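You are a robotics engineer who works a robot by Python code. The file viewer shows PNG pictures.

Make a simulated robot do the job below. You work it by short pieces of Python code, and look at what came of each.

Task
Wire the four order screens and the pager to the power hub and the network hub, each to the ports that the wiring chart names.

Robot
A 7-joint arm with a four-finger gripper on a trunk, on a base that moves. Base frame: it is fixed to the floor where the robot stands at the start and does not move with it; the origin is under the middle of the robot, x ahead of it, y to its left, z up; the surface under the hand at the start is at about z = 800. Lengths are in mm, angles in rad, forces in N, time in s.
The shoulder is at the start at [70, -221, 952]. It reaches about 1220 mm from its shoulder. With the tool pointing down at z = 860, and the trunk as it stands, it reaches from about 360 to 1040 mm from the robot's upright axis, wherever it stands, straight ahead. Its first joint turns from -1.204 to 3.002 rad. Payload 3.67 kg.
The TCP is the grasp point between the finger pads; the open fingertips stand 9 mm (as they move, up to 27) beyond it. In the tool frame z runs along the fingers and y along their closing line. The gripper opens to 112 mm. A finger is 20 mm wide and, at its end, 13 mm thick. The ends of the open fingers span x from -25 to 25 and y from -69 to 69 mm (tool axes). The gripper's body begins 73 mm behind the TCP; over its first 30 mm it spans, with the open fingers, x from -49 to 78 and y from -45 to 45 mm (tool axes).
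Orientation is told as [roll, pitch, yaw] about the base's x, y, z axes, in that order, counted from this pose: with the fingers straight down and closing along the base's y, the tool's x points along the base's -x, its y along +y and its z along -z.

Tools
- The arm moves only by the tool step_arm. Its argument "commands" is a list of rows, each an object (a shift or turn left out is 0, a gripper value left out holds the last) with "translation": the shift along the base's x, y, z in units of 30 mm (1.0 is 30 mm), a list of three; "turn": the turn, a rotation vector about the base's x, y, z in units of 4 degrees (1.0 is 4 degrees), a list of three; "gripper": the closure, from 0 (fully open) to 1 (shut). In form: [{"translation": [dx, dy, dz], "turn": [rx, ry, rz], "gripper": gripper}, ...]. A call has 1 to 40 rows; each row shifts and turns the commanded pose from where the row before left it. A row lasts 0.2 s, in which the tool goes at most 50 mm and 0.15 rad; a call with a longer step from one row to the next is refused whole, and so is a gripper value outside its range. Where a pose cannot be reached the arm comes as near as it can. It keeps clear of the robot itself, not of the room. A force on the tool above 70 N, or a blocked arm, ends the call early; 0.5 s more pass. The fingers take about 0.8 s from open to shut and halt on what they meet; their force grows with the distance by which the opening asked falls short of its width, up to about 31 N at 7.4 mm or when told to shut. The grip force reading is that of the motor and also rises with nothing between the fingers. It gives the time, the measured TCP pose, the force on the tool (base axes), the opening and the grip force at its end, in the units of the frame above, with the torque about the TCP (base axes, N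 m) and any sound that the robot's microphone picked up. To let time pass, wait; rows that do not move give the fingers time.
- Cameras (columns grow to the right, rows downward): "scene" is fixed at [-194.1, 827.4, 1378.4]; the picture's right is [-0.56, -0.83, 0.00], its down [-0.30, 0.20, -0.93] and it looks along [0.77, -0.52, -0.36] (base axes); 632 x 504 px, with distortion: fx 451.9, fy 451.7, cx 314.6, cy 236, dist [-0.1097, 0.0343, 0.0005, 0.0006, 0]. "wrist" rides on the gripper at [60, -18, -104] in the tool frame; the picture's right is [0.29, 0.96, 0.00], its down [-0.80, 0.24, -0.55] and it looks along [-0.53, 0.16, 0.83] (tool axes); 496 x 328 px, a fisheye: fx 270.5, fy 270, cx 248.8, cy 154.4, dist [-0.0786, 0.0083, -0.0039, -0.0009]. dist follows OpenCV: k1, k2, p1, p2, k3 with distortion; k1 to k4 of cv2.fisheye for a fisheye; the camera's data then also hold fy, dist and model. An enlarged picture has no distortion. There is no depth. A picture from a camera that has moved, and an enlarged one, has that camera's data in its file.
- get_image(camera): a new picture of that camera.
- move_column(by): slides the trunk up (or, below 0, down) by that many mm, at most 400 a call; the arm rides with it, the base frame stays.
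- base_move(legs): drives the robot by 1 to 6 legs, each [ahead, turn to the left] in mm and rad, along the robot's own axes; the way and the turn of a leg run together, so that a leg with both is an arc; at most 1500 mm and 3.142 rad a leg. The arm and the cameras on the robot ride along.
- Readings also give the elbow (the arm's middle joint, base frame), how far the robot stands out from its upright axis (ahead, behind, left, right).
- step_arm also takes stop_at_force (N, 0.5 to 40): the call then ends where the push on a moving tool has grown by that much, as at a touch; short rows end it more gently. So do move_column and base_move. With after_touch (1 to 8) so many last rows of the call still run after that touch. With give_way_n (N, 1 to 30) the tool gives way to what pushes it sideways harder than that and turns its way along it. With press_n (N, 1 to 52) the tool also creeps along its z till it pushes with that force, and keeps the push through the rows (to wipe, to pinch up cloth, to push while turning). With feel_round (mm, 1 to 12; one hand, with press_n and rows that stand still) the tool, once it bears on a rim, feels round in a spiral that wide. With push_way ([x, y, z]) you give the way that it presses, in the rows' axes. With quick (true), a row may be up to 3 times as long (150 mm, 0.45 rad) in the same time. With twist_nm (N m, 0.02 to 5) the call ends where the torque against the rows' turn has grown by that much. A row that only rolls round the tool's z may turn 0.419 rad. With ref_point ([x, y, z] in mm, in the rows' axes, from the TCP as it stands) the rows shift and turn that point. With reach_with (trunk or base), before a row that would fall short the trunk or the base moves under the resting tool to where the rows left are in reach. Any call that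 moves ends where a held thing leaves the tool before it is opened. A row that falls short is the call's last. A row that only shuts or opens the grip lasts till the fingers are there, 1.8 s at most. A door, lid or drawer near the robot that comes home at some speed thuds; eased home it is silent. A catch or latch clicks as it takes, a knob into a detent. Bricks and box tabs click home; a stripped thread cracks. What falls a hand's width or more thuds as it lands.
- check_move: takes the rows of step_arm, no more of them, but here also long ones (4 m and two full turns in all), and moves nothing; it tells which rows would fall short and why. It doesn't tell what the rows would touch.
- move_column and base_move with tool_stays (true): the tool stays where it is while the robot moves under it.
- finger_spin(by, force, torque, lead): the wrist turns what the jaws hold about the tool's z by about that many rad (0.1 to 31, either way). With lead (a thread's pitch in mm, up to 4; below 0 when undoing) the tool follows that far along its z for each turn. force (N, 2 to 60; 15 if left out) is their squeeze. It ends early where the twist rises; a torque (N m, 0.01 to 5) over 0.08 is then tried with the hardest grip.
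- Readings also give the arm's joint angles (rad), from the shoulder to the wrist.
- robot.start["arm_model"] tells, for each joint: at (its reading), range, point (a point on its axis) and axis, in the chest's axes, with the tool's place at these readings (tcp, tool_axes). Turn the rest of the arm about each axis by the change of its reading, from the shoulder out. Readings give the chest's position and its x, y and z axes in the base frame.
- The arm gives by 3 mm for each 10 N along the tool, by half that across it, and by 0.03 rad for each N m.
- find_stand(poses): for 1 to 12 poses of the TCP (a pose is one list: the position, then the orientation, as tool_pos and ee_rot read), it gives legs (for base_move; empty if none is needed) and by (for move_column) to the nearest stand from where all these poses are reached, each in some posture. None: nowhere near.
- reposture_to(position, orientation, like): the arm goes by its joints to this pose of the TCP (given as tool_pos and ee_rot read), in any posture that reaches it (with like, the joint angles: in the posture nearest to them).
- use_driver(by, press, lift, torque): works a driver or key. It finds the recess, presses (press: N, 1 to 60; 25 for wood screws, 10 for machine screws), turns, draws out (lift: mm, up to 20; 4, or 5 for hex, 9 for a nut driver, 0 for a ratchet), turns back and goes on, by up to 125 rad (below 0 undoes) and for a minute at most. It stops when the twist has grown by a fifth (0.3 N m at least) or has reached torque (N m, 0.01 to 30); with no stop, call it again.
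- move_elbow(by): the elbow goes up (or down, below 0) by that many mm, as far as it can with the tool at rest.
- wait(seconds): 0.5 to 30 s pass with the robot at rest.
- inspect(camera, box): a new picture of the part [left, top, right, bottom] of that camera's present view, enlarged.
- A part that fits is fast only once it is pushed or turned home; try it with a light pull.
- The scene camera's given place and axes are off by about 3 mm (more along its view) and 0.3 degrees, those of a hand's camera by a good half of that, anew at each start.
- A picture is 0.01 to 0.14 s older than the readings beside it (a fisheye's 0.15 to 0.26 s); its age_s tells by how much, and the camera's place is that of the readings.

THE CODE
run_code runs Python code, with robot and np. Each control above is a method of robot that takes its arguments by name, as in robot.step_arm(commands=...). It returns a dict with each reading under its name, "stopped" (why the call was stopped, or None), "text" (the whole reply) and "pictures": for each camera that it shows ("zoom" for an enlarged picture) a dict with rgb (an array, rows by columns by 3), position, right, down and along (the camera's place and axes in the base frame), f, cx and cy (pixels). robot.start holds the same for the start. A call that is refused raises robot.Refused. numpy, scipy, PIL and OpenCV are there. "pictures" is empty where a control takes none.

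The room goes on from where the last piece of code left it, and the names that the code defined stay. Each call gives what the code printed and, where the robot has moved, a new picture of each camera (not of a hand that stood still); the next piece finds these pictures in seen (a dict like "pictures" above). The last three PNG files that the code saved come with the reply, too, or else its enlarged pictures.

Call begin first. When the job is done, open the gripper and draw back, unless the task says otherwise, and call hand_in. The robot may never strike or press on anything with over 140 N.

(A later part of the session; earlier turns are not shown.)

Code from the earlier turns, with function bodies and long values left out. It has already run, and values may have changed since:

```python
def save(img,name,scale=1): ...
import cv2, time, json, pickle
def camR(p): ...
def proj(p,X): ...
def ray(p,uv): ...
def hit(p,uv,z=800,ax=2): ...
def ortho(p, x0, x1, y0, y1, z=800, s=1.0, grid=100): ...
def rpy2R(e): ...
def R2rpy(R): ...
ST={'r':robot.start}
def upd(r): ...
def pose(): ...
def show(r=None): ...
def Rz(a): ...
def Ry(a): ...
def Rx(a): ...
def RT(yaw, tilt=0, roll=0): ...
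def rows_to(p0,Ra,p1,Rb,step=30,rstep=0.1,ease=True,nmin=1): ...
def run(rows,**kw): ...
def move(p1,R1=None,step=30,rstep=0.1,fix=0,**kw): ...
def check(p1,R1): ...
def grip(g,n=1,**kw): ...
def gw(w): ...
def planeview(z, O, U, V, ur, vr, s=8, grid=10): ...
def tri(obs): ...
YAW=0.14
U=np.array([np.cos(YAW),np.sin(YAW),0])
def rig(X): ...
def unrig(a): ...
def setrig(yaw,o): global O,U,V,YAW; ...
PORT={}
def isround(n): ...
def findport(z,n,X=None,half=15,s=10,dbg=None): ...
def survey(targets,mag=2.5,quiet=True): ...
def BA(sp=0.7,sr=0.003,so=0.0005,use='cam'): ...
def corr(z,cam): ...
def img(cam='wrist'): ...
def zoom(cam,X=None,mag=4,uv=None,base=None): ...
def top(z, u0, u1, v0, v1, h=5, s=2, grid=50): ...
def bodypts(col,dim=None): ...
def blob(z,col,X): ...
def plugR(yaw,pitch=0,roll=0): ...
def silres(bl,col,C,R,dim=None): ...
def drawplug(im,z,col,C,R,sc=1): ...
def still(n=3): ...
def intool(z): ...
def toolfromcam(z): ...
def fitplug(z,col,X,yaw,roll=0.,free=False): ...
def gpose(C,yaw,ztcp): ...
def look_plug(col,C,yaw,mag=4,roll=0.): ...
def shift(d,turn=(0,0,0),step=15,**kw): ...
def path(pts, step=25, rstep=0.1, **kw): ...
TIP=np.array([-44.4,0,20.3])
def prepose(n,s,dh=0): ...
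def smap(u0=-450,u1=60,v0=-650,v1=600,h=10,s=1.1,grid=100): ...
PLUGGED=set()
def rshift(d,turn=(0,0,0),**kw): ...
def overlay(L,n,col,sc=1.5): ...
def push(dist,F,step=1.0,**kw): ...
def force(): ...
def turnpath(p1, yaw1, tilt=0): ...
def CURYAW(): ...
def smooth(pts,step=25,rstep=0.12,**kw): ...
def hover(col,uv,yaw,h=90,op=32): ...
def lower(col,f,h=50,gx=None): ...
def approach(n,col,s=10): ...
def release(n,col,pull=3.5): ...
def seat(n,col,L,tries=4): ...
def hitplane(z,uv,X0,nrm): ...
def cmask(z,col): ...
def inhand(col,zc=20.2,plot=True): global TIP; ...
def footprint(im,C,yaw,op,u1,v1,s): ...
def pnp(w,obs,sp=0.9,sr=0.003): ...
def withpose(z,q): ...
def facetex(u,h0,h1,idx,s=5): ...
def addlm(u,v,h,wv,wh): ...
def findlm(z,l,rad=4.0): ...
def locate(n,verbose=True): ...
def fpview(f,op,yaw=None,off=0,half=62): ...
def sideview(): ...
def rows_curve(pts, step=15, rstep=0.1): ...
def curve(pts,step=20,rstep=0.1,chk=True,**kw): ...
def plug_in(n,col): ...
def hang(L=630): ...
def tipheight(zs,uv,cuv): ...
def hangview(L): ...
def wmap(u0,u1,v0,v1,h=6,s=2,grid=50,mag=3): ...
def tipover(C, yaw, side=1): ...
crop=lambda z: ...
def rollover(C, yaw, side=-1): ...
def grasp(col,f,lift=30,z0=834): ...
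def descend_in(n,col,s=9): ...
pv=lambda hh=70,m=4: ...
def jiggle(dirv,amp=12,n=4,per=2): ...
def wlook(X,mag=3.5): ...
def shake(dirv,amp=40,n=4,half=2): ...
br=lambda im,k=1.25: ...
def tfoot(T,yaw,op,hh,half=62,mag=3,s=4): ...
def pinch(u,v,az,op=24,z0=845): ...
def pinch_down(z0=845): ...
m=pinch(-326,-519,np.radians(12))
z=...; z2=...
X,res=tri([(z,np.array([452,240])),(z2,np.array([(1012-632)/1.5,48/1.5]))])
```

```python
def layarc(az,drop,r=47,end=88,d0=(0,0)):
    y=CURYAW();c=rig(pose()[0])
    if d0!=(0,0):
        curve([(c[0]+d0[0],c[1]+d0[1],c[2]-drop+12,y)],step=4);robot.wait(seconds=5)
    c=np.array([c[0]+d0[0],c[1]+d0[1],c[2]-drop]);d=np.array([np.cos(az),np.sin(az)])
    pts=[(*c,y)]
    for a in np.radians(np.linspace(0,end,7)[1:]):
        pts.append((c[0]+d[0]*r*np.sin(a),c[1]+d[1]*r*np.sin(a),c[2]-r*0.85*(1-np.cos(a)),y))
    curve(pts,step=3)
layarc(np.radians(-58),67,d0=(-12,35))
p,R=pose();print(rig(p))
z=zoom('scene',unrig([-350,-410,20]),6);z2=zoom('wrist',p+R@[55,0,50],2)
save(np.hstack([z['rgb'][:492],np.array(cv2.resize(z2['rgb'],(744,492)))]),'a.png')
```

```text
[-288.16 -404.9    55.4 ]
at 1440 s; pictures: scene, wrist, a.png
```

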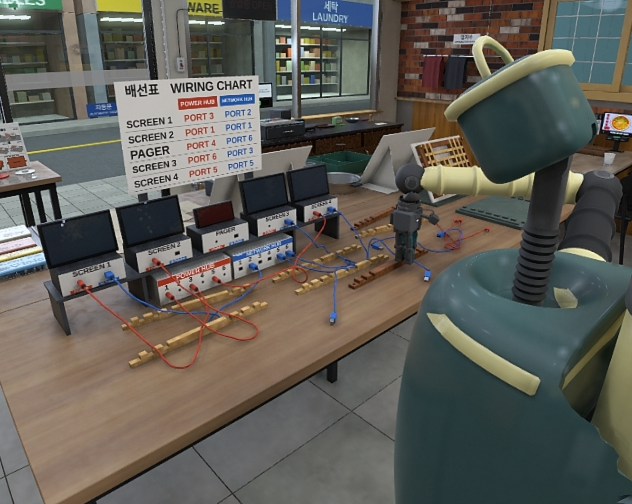

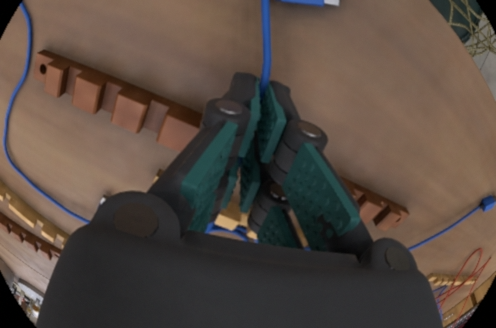

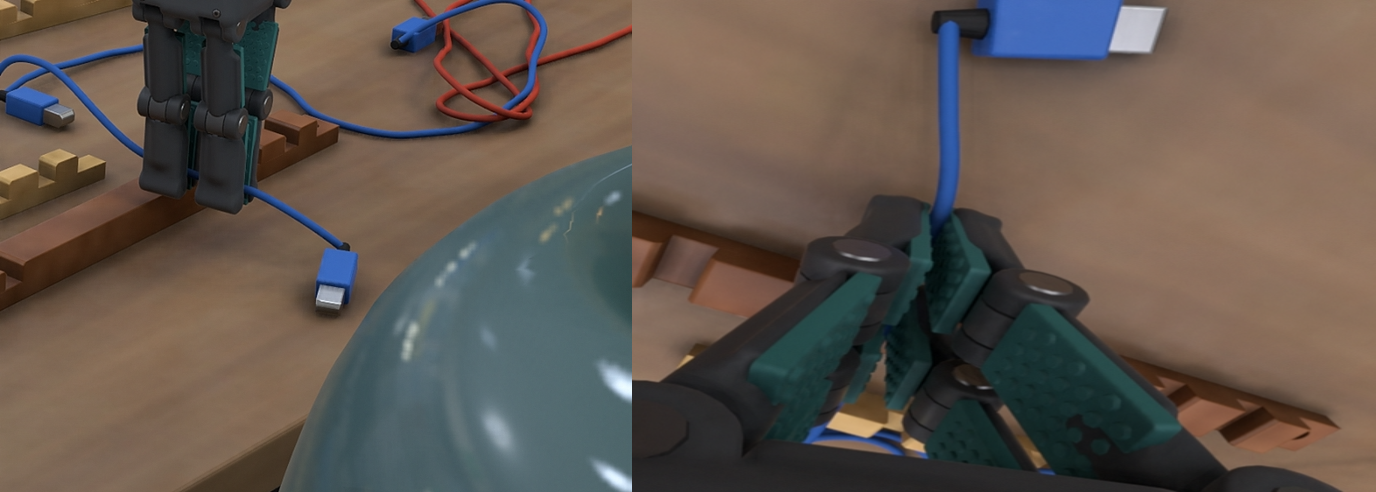

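```python
rshift([18,-6,0],step=3)
grip(gw(30));rshift([0,0,70],step=10)
grip(gw(60))
curve([(-340,-415,150,YAW+1.2)],step=15)
m=wmap(-430,-230,-520,-300,h=8,s=3.5,grid=20)
save(m,'a.png')
```

```text
at 1450 s; pictures: scene, wrist, a.png
```

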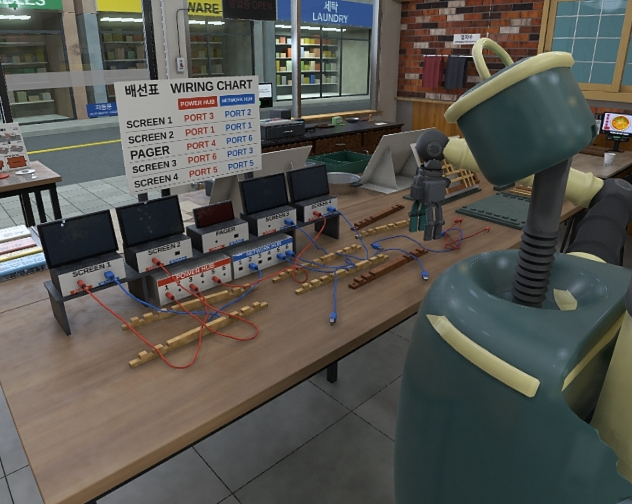

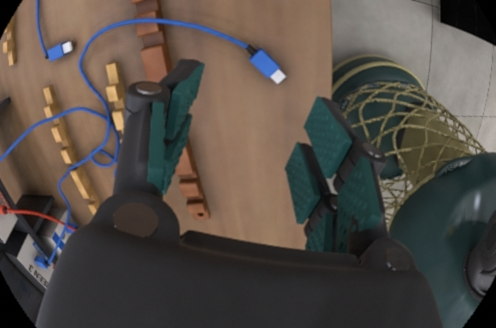

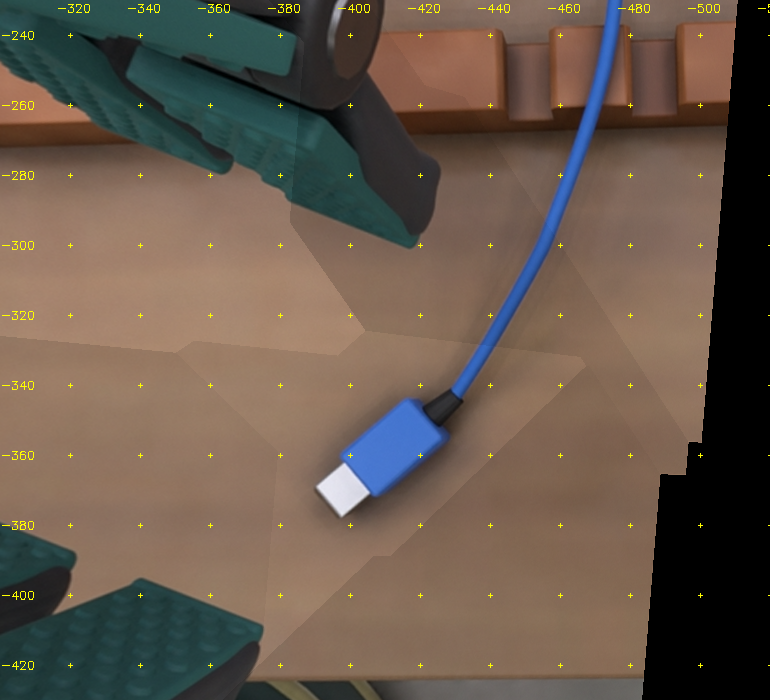

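```python
def hv(f,op=30): save(np.hstack([f['im'],cv2.resize(fpview(f,op),(f['im'].shape[0],f['im'].shape[0]))]),'a.png')
f=hover('b',(-358,-413),YAW+np.radians(128),h=100,op=60);hv(f);print(ST['r']['joint angles'])
```

```text
plug [-354.98 -414.38    7.1 ] yaw 2.264 rms 0.47 rel [-13.    -2.79  92.86] dyaw 0.027 | free h 6.7 pitch 0.34 roll 0.02 rms 0.31
[2.59, 1.433, 0.867, 2.166, -1.299, -1.756, -1.564]
at 1454 s; pictures: scene, wrist, a.png
```

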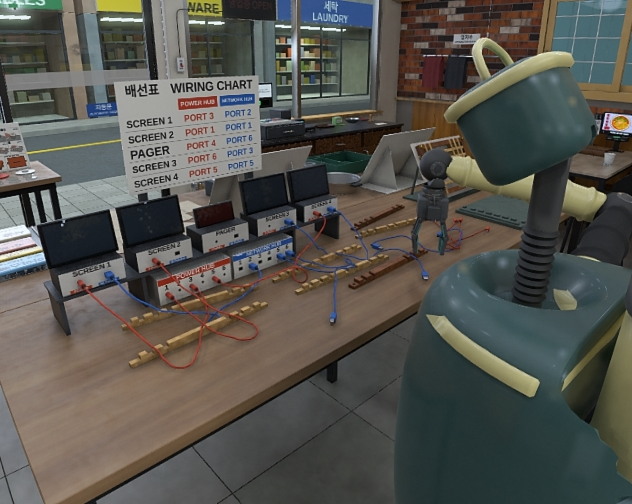

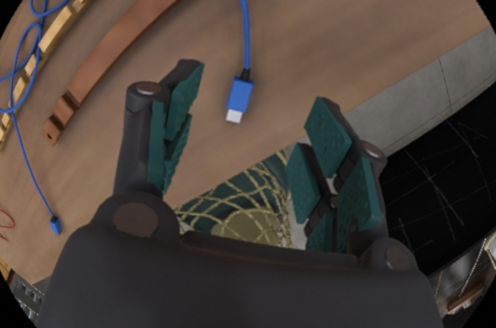

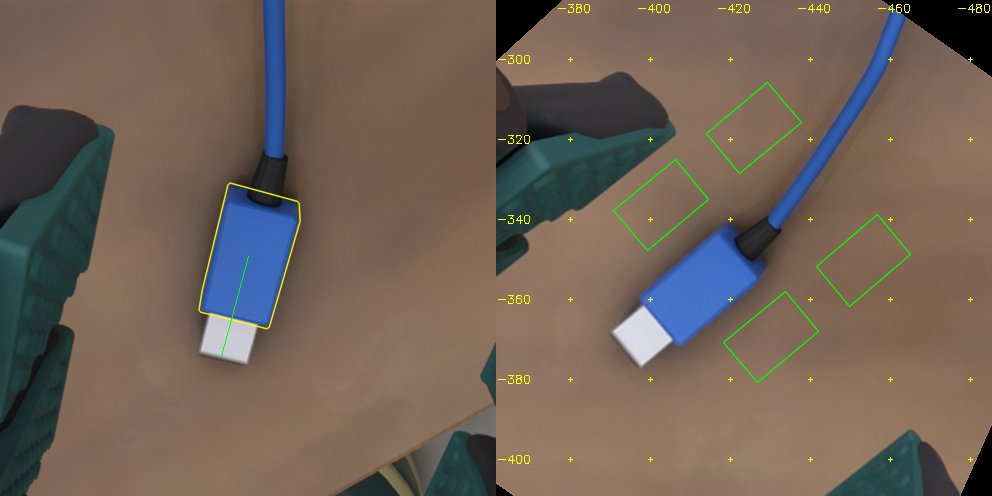

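```python
grip(gw(30))
z=zoom('scene',f['C'],10)
f=lower('b',f,h=55)
save(np.hstack([z['rgb'][:496],f['im']]),'a.png')
```

```text
plug [-353.99 -413.44    7.1 ] yaw 2.271 rms 0.62 rel [-17.61  -0.59  44.81] dyaw 0.011 | free h 1.1 pitch -0.06 roll -0.01 rms 0.12
at 1456 s; pictures: scene, wrist, a.png
```

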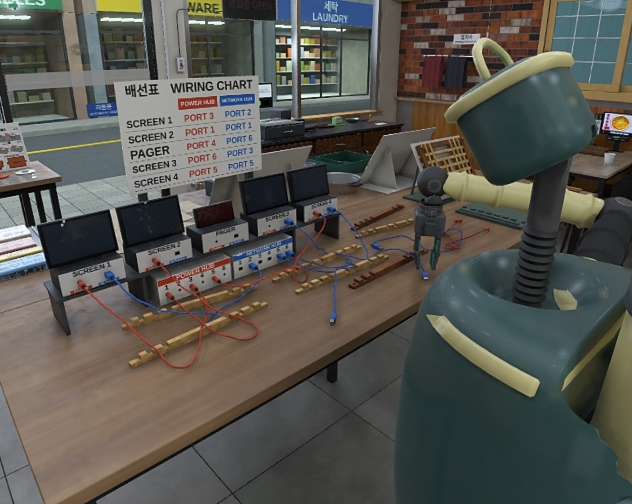

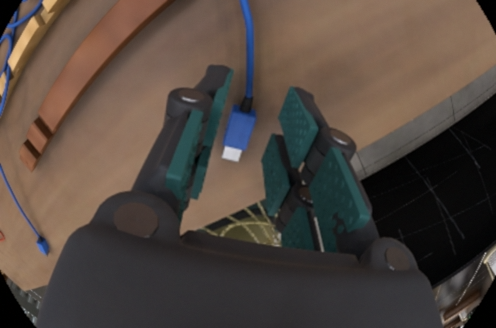

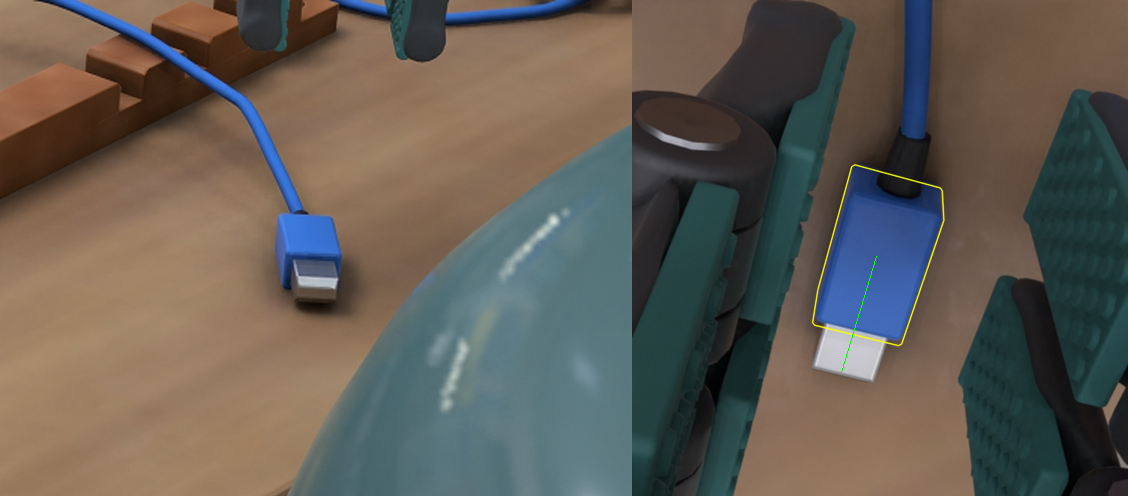

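```python
h=grasp('b',f,lift=30,z0=834)
y=CURYAW()
curve([(-320,-420,130,y),(-260,-380,240,y-0.8),(-190,-270,340,YAW+0.4),(-130,-150,350,YAW)],step=16,rstep=0.12)
h2=inhand('b');TIP[1]=0.15
z=zoom('scene',unrig([-120,-190,150]),2.8)
save(np.hstack([z['rgb'][:496],h['im'],h2['im']]),'a.png');show()
```

```text
touch 826.9
t 1461.3 p [602.2, -90.0, 828.2] rpy [-0.004, -0.004, 2.431] F [-0.8, -0.4, 0.0] T [0.01, 0.02, 0.02] w 16.1 ff 31.0 stop None
in hand: front x -31.7, right edge y 8.1, width 16.1 TIP [-45.15   0.    20.2 ]
in hand: front x -31.6, right edge y 8.7, width 16.5 TIP [-45.06   0.    20.2 ]
t 1470.7 p [770.1, 221.5, 1148.6] rpy [-0.001, 0.0, 0.156] F [0.2, -0.1, -0.5] T [-0.01, 0.01, 0.04] w 16.5 ff 31.3 stop None
at 1471 s; pictures: scene, wrist, a.png
```

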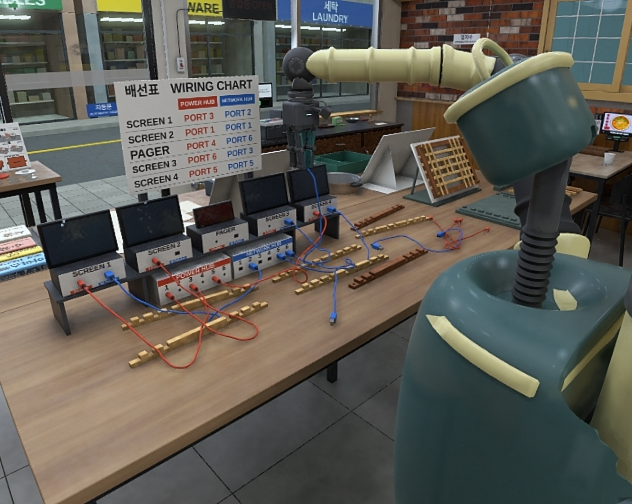

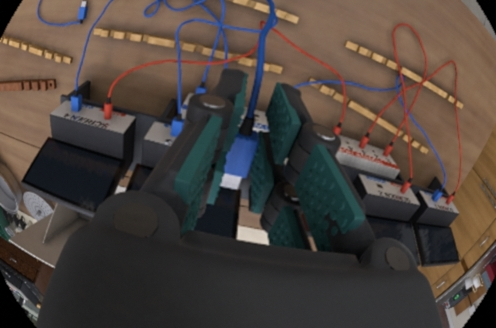

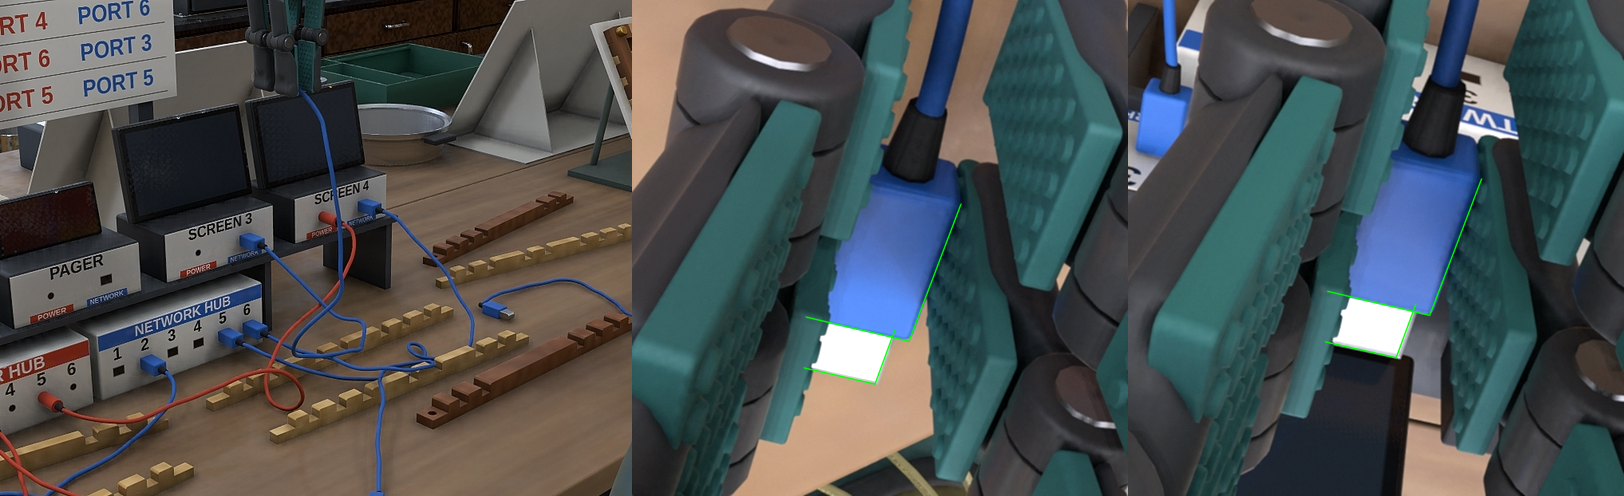

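```python
n='N3';a=rig(prepose(n,14,45))
curve([(a[0]-40,a[1]-10,260,YAW),(a[0]-15,a[1],160,YAW),(*a,YAW)],step=14)
h2=inhand('b');TIP[1]=0.15
z=zoom('scene',unrig([-70,-130,40]),6);w=zoom('wrist',PORT[n]-40*U,2)
save(np.hstack([z['rgb'][:492],cv2.resize(w['rgb'],(int(492*w['rgb'].shape[1]/w['rgb'].shape[0]),492))]),'a.png');show()
```

```text
in hand: front x -31.8, right edge y 8.2, width 16.5 TIP [-45.25   0.    20.2 ]
t 1476.3 p [828.9, 286.5, 894.2] rpy [-0.001, 0.002, 0.155] F [-0.1, 0.1, -0.5] T [-0.02, -0.01, 0.0] w 16.5 ff 31.1 stop None
at 1477 s; pictures: scene, wrist, a.png
```

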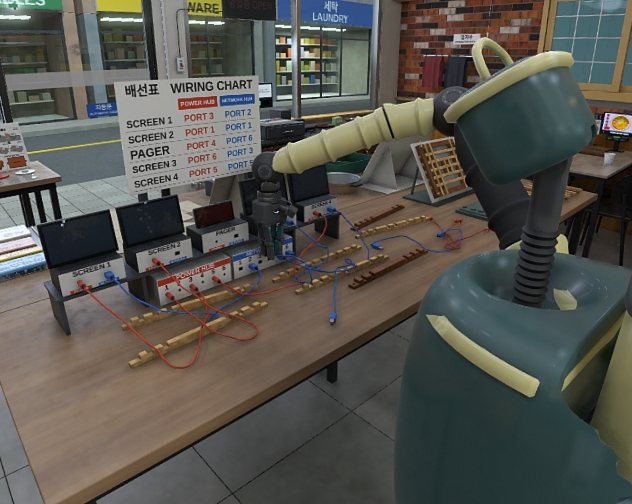

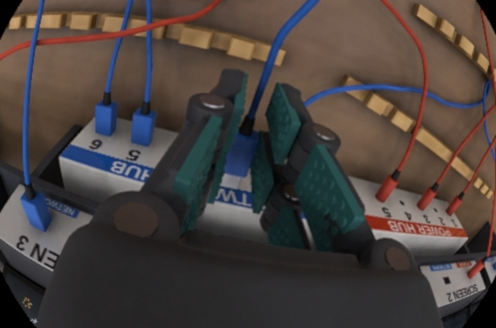

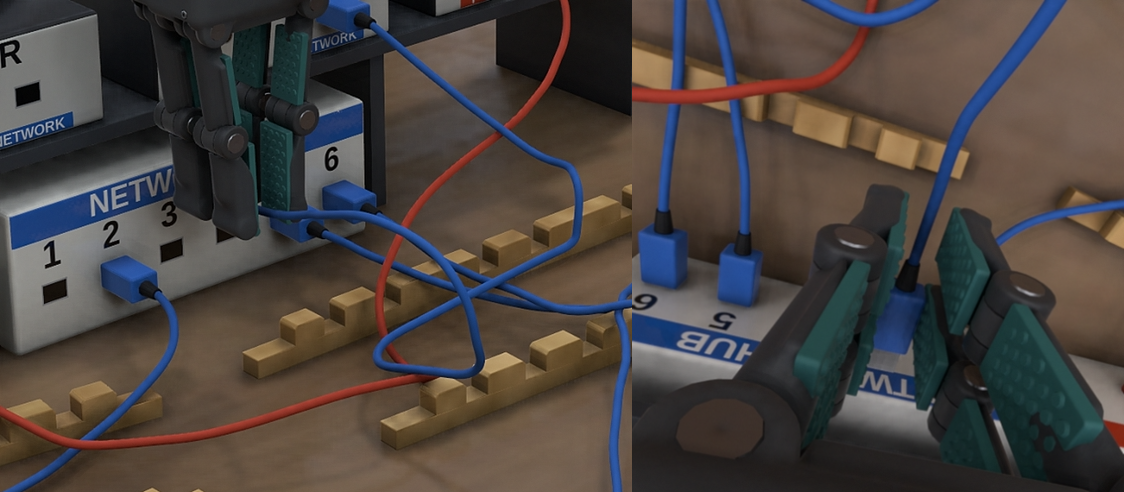

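```python
L,ok=descend_in('N3','b');print(len(PLUGGED),PLUGGED)
```

```text
tip-port [-15.45   2.4   45.8 ] rot [-1.  1. -1.] holes 3 marks 16 res 1.8 dcam [0.23 0.43 1.09]
tip-port [-8.78  0.48 -0.75] rot [-2. -0. -0.] holes 4 marks 13 res 2.7 dcam [0.21 1.29 0.16]
tip-port [-5.16  0.28  0.72] rot [-1.  0. -1.] holes 4 marks 17 res 3.2 dcam [-0.56  0.72  0.55]
tip-port [-4.26 -0.3   0.54] rot [-1. -1. -1.] holes 4 marks 15 res 2.7 dcam [0.22 0.5  0.79]
push: rig [-37.35 -96.52  48.8 ] F [-3.81  0.9  -0.2 ] |  | []
tip-port [ 6.37 -0.51  0.46] rot [0. 3. 2.] holes 4 marks 17 res 2.6 dcam [-0.36  0.54  0.7 ]
push: rig [-31.19 -97.89  48.5 ] F [-17.52  -0.1    1.2 ] |  | ['heard: snap']
tip-port [13.29 -0.39  0.4 ] rot [-5.  9. -2.] holes 4 marks 17 res 2.7 dcam [-0.42  1.81  0.68]
pull test F [ 4.84  0.56 -1.7 ] depth before/after 13.3 13.2
N3 DONE
13 {'S1n', 'S4n', 'P1', 'S4p', 'S3n', 'P5', 'S2p', 'N5', 'N2', 'S1p', 'P3', 'N3', 'N6'}
at 1499 s; pictures: scene, wrist, a.png
```

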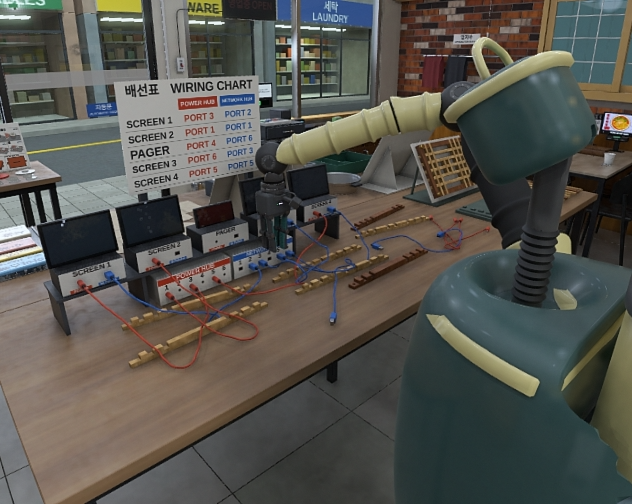

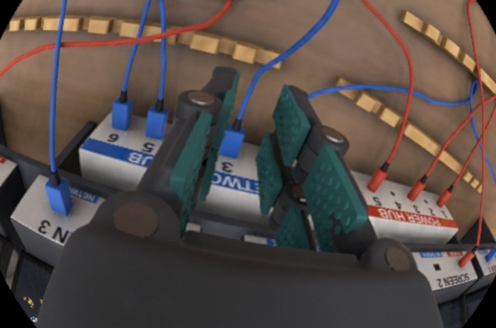

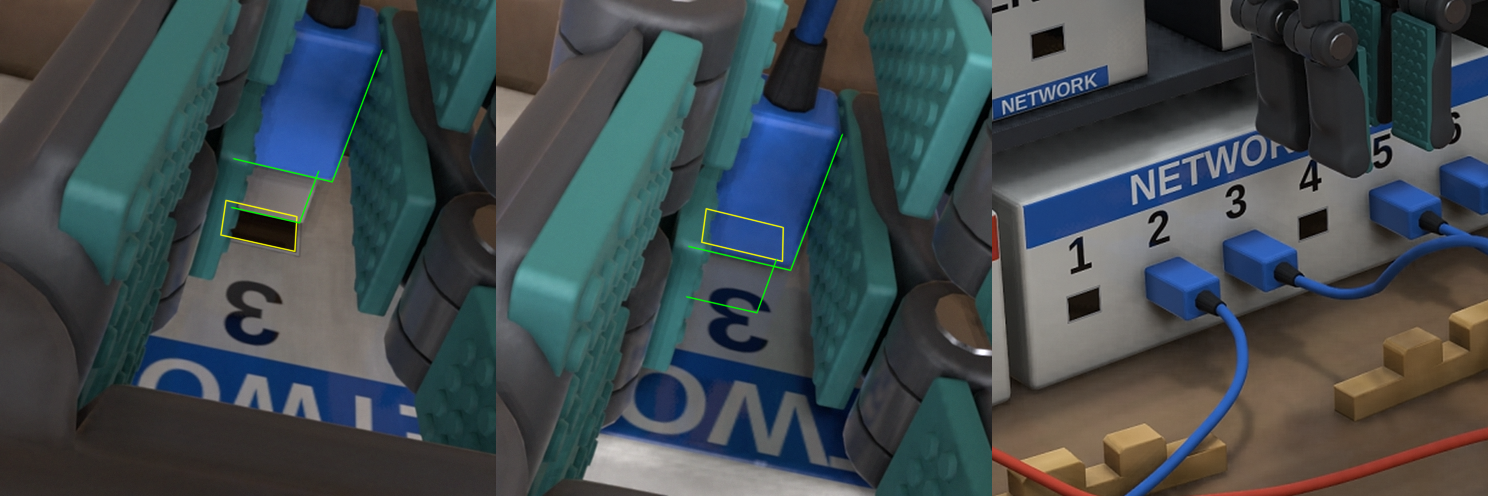

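```python
curve([(-110,-100,200,YAW),(-220,-400,280,YAW),(-290,-720,250,YAW)],step=30);grip(0)
m=wmap(-430,-40,-960,-440,h=6,s=2.4)
save(m,'a.png');save(pv(20,6),'b.png',2)
```

```text
at 1508 s; pictures: scene, wrist, a.png, b.png
```

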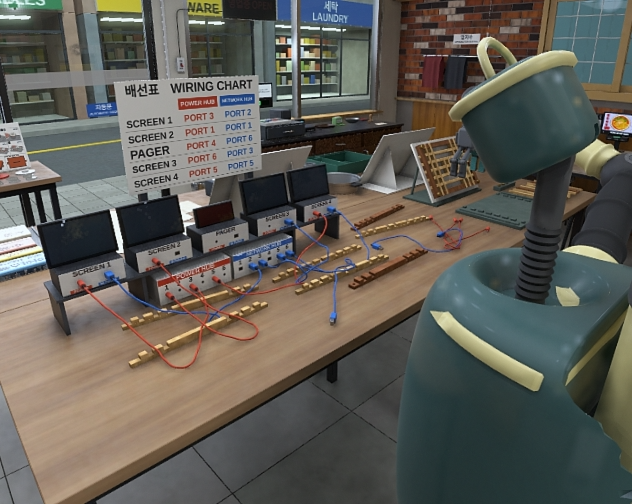

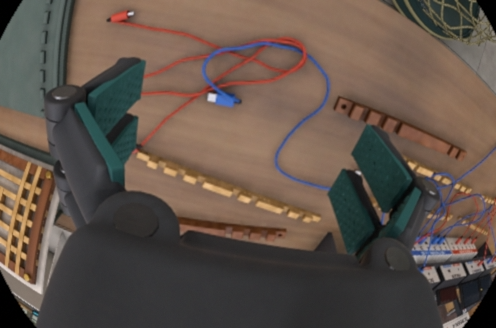

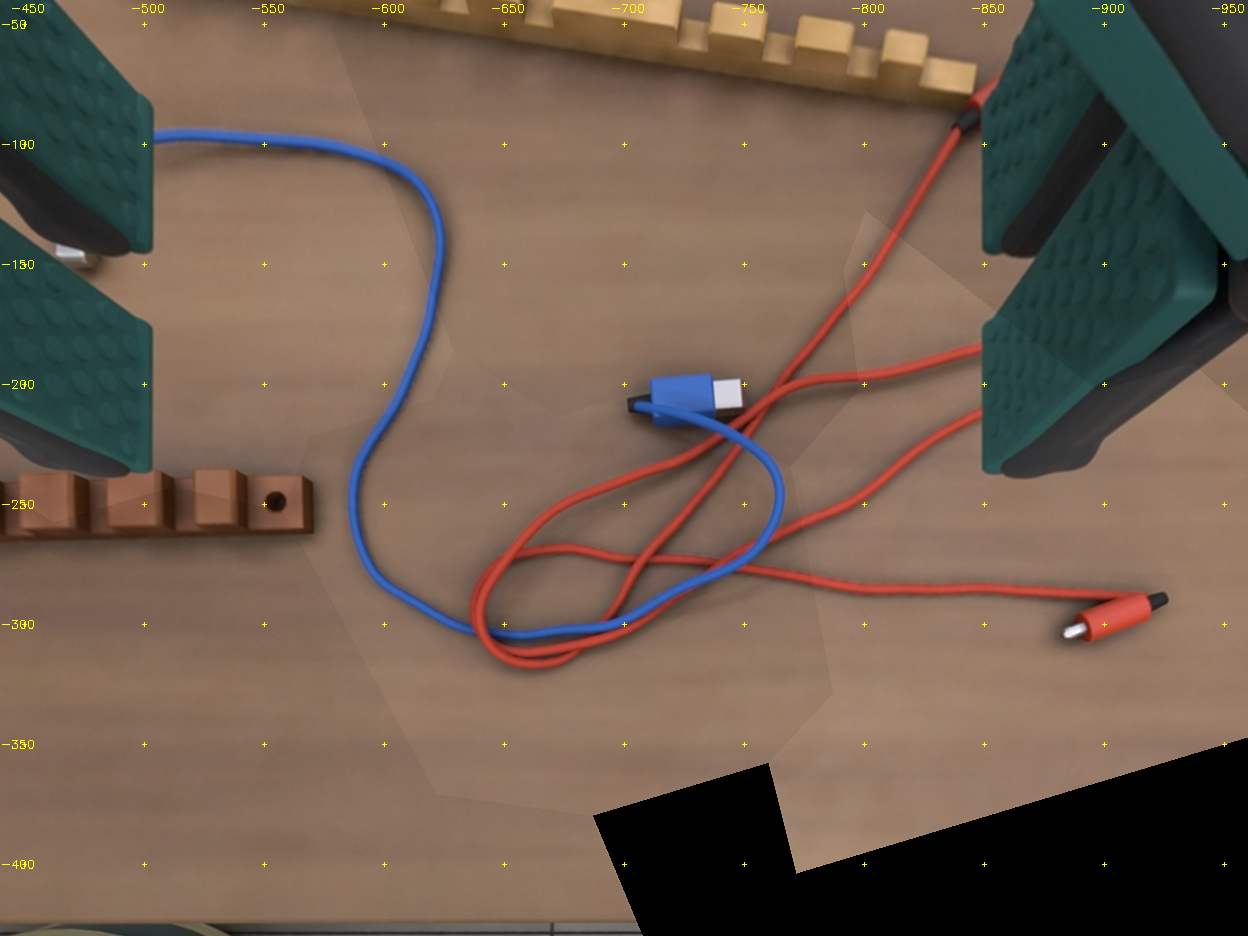

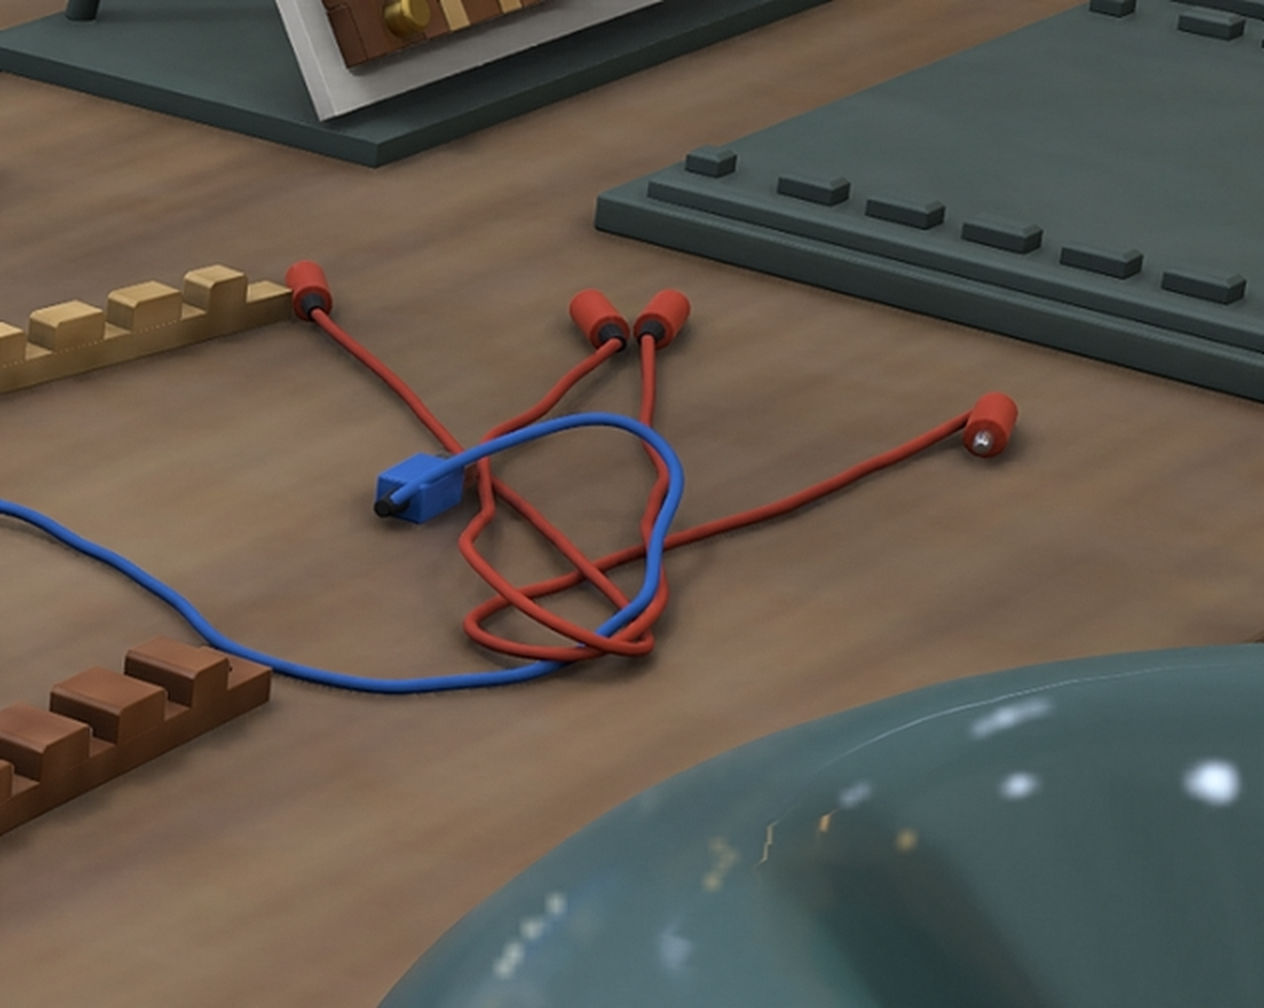

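```python
curve([(-290,-700,120,YAW)],step=20)
m=wmap(-340,-180,-800,-610,h=6,s=6,grid=20,mag=3)
save(m,'a.png')
```

```text
at 1512 s; pictures: scene, wrist, a.png
```

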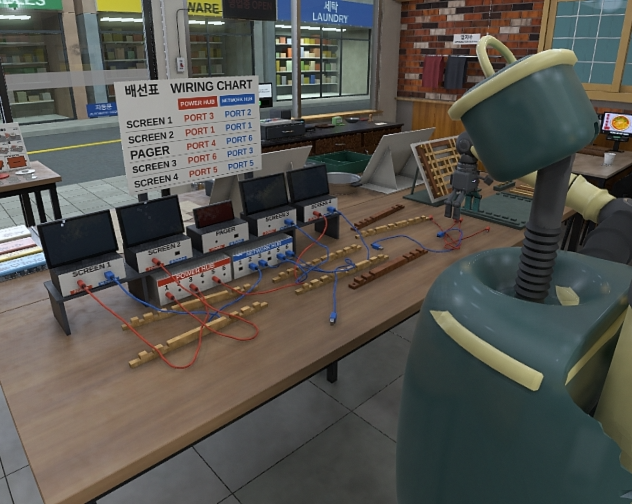

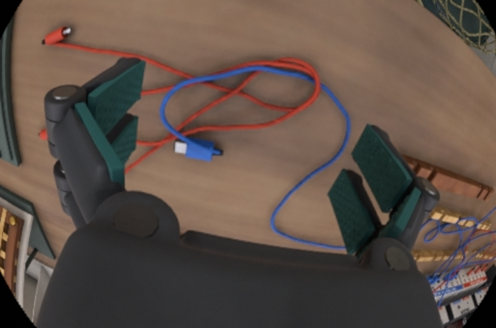

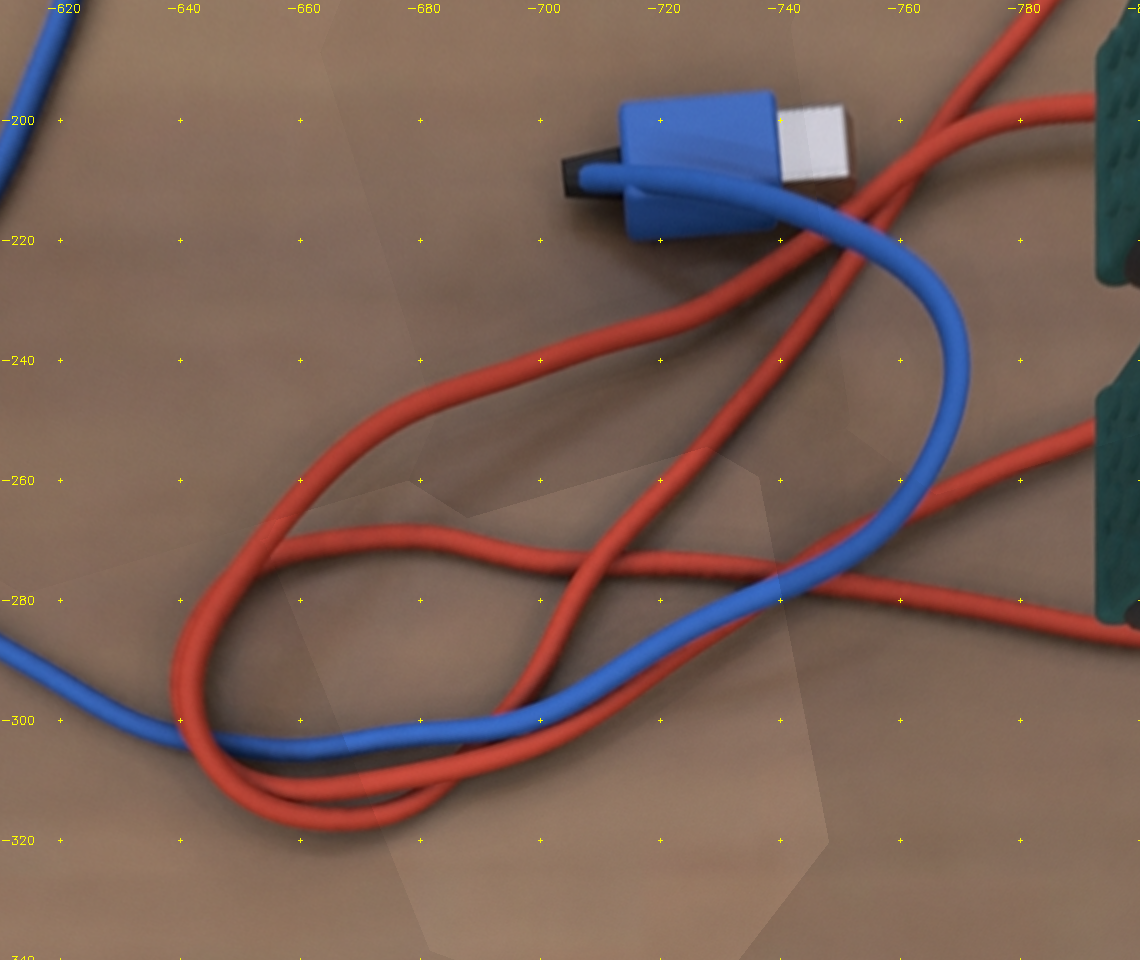

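```python
grip(gw(60))
curve([(-260,-620,200,YAW+0.8),(-170,-520,200,YAW+2.4)],step=20,rstep=0.14)
curve([(-150,-485,170,YAW+np.pi-0.02)],step=20,rstep=0.14)
m=wmap(-200,-10,-570,-390,h=8,s=4,grid=20,mag=2.5)
z=zoom('scene',unrig([-80,-460,120]),4)
save(m,'a.png');save(z['rgb'],'b.png');print(ST['r']['joint angles'])
```

```text
[2.379, 1.082, 0.939, 1.604, -1.22, -1.669, -2.737]
at 1521 s; pictures: scene, wrist, a.png, b.png
```

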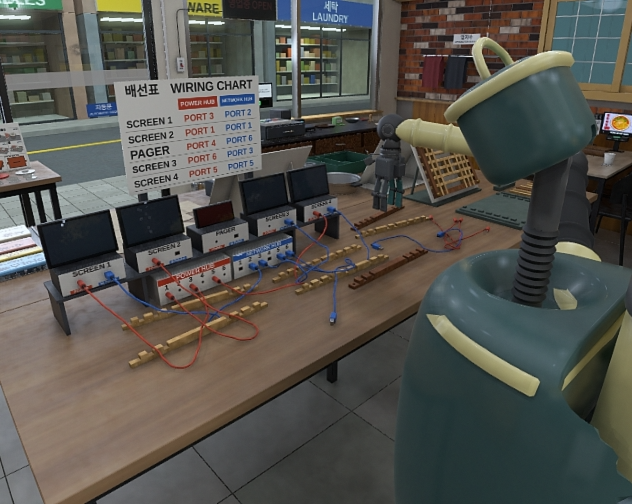

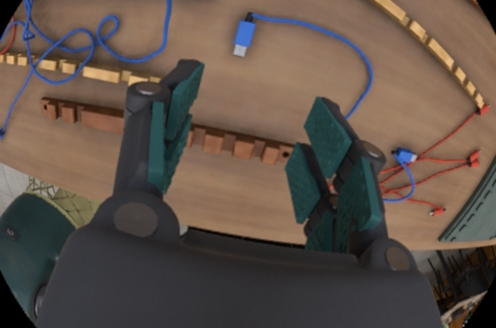

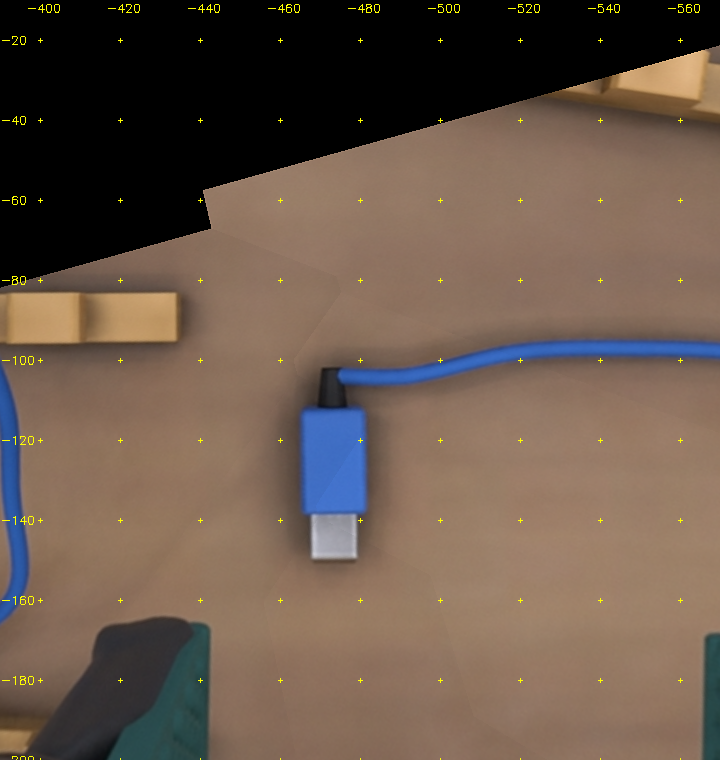

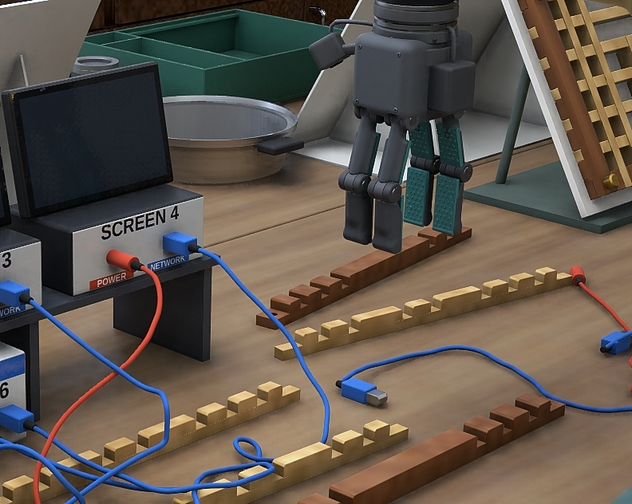

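```python
print(CURYAW())
curve([(-107,-473,130,YAW+np.pi),(-107,-473,100,YAW+np.pi)],step=15)
f=look_plug('b',unrig([-125,-473.3,7.1]),YAW+np.pi);hv(f);print(CURYAW(),ST['r']['joint angles'])
```

```text
3.277189307182253
plug [-123.95 -474.55    7.1 ] yaw 3.148 rms 0.37 rel [-16.83   2.64  91.85] dyaw 0.010 | free h 1.8 pitch -0.05 roll -0.01 rms 0.12
3.293206307071083 [2.262, 1.028, 0.923, 1.562, -1.237, -1.538, -2.759]
at 1523 s; pictures: scene, wrist, a.png
```

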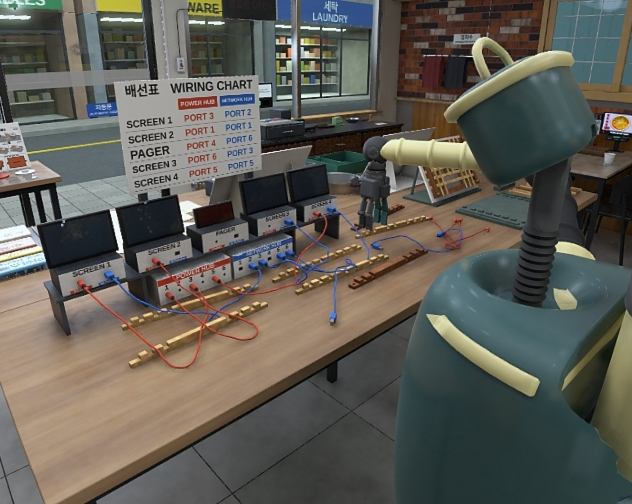

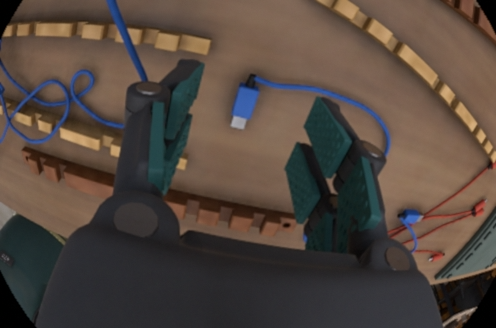

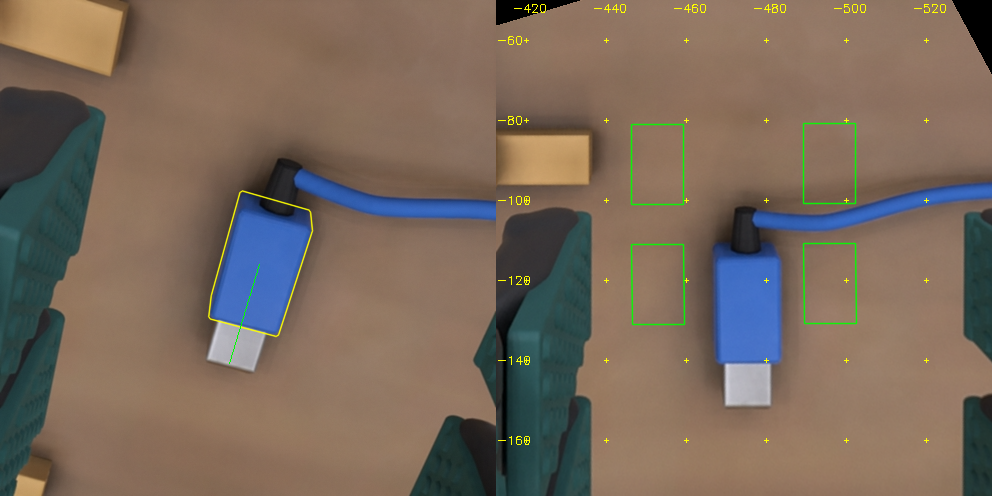

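```python
grip(gw(28));f=lower('b',f,h=50)
h=grasp('b',f,lift=30,z0=834)
y=CURYAW()
curve([(-120,-490,150,y),(-170,-540,260,y-1.2),(-230,-570,350,YAW+0.5)],step=14,rstep=0.12)
save(np.hstack([h['im'],pv(130,3)[:496]]),'a.png');print(ST['r']['joint angles'])
```

```text
plug [-123.67 -472.68    7.1 ] yaw 3.150 rms 0.65 rel [-18.36  -2.37  42.38] dyaw 0.004 | free h 2.7 pitch -0.14 roll -0.01 rms 0.13
touch 827.5
t 1529.7 p [842.1, -93.8, 827.8] rpy [0.003, -0.001, -2.973] F [0.0, 0.6, 0.5] T [-0.03, 0.0, -0.02] w 16.6 ff 30.9 stop None
in hand: front x -30.2, right edge y 8.3, width 16.6 TIP [-43.67   0.    20.2 ]
[2.782, 1.044, 0.696, 1.438, -1.091, -1.883, -0.319]
at 1538 s; pictures: scene, wrist, a.png
```

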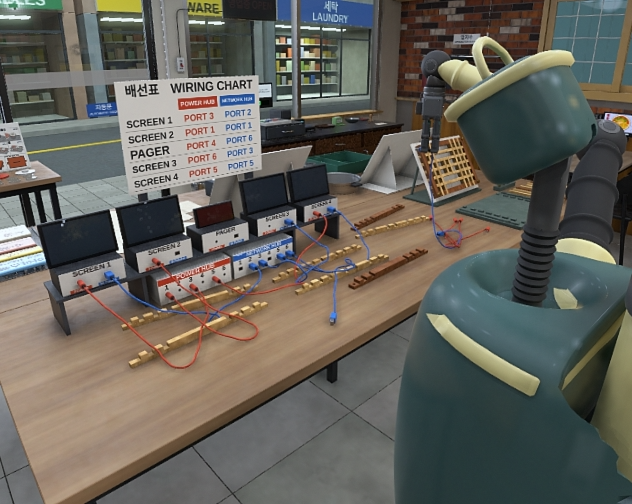

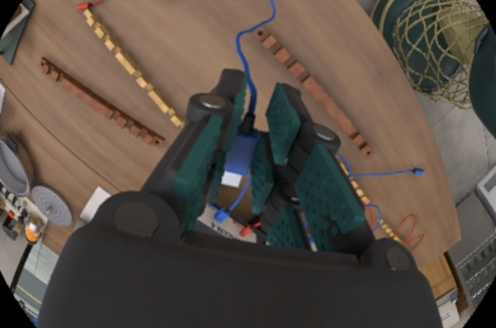

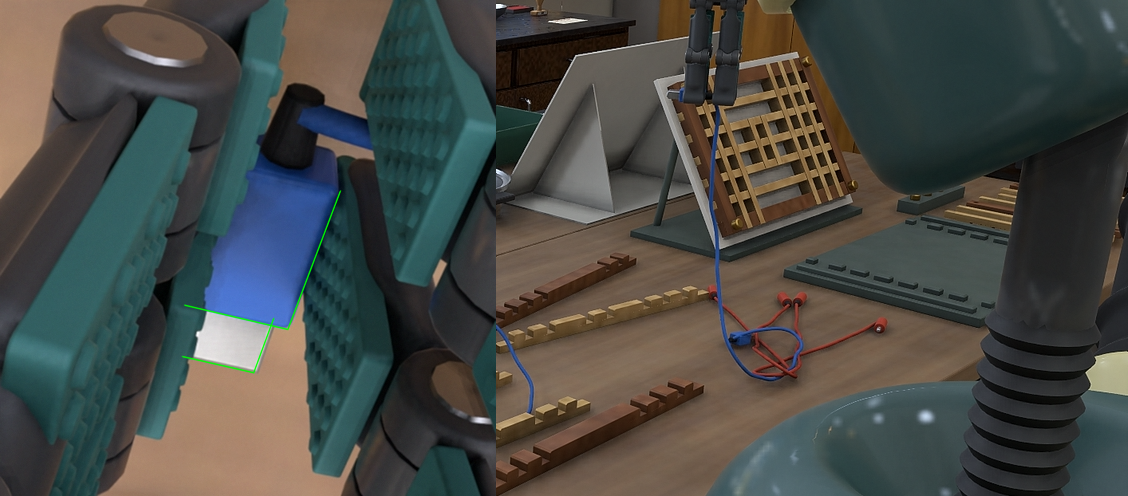

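```python
ims=[]
for q in [(-280,-540,410,YAW+0.2),(-300,-480,440,YAW),(-310,-420,460,YAW)]:
    curve([q],step=8);ims.append(pv(60,4.5))
save(np.hstack(ims),'a.png');print(ST['r']['joint angles'])
```

```text
[2.958, 0.911, 0.735, 1.587, -0.857, -1.958, 0.442]
at 1548 s; pictures: scene, wrist, a.png
```

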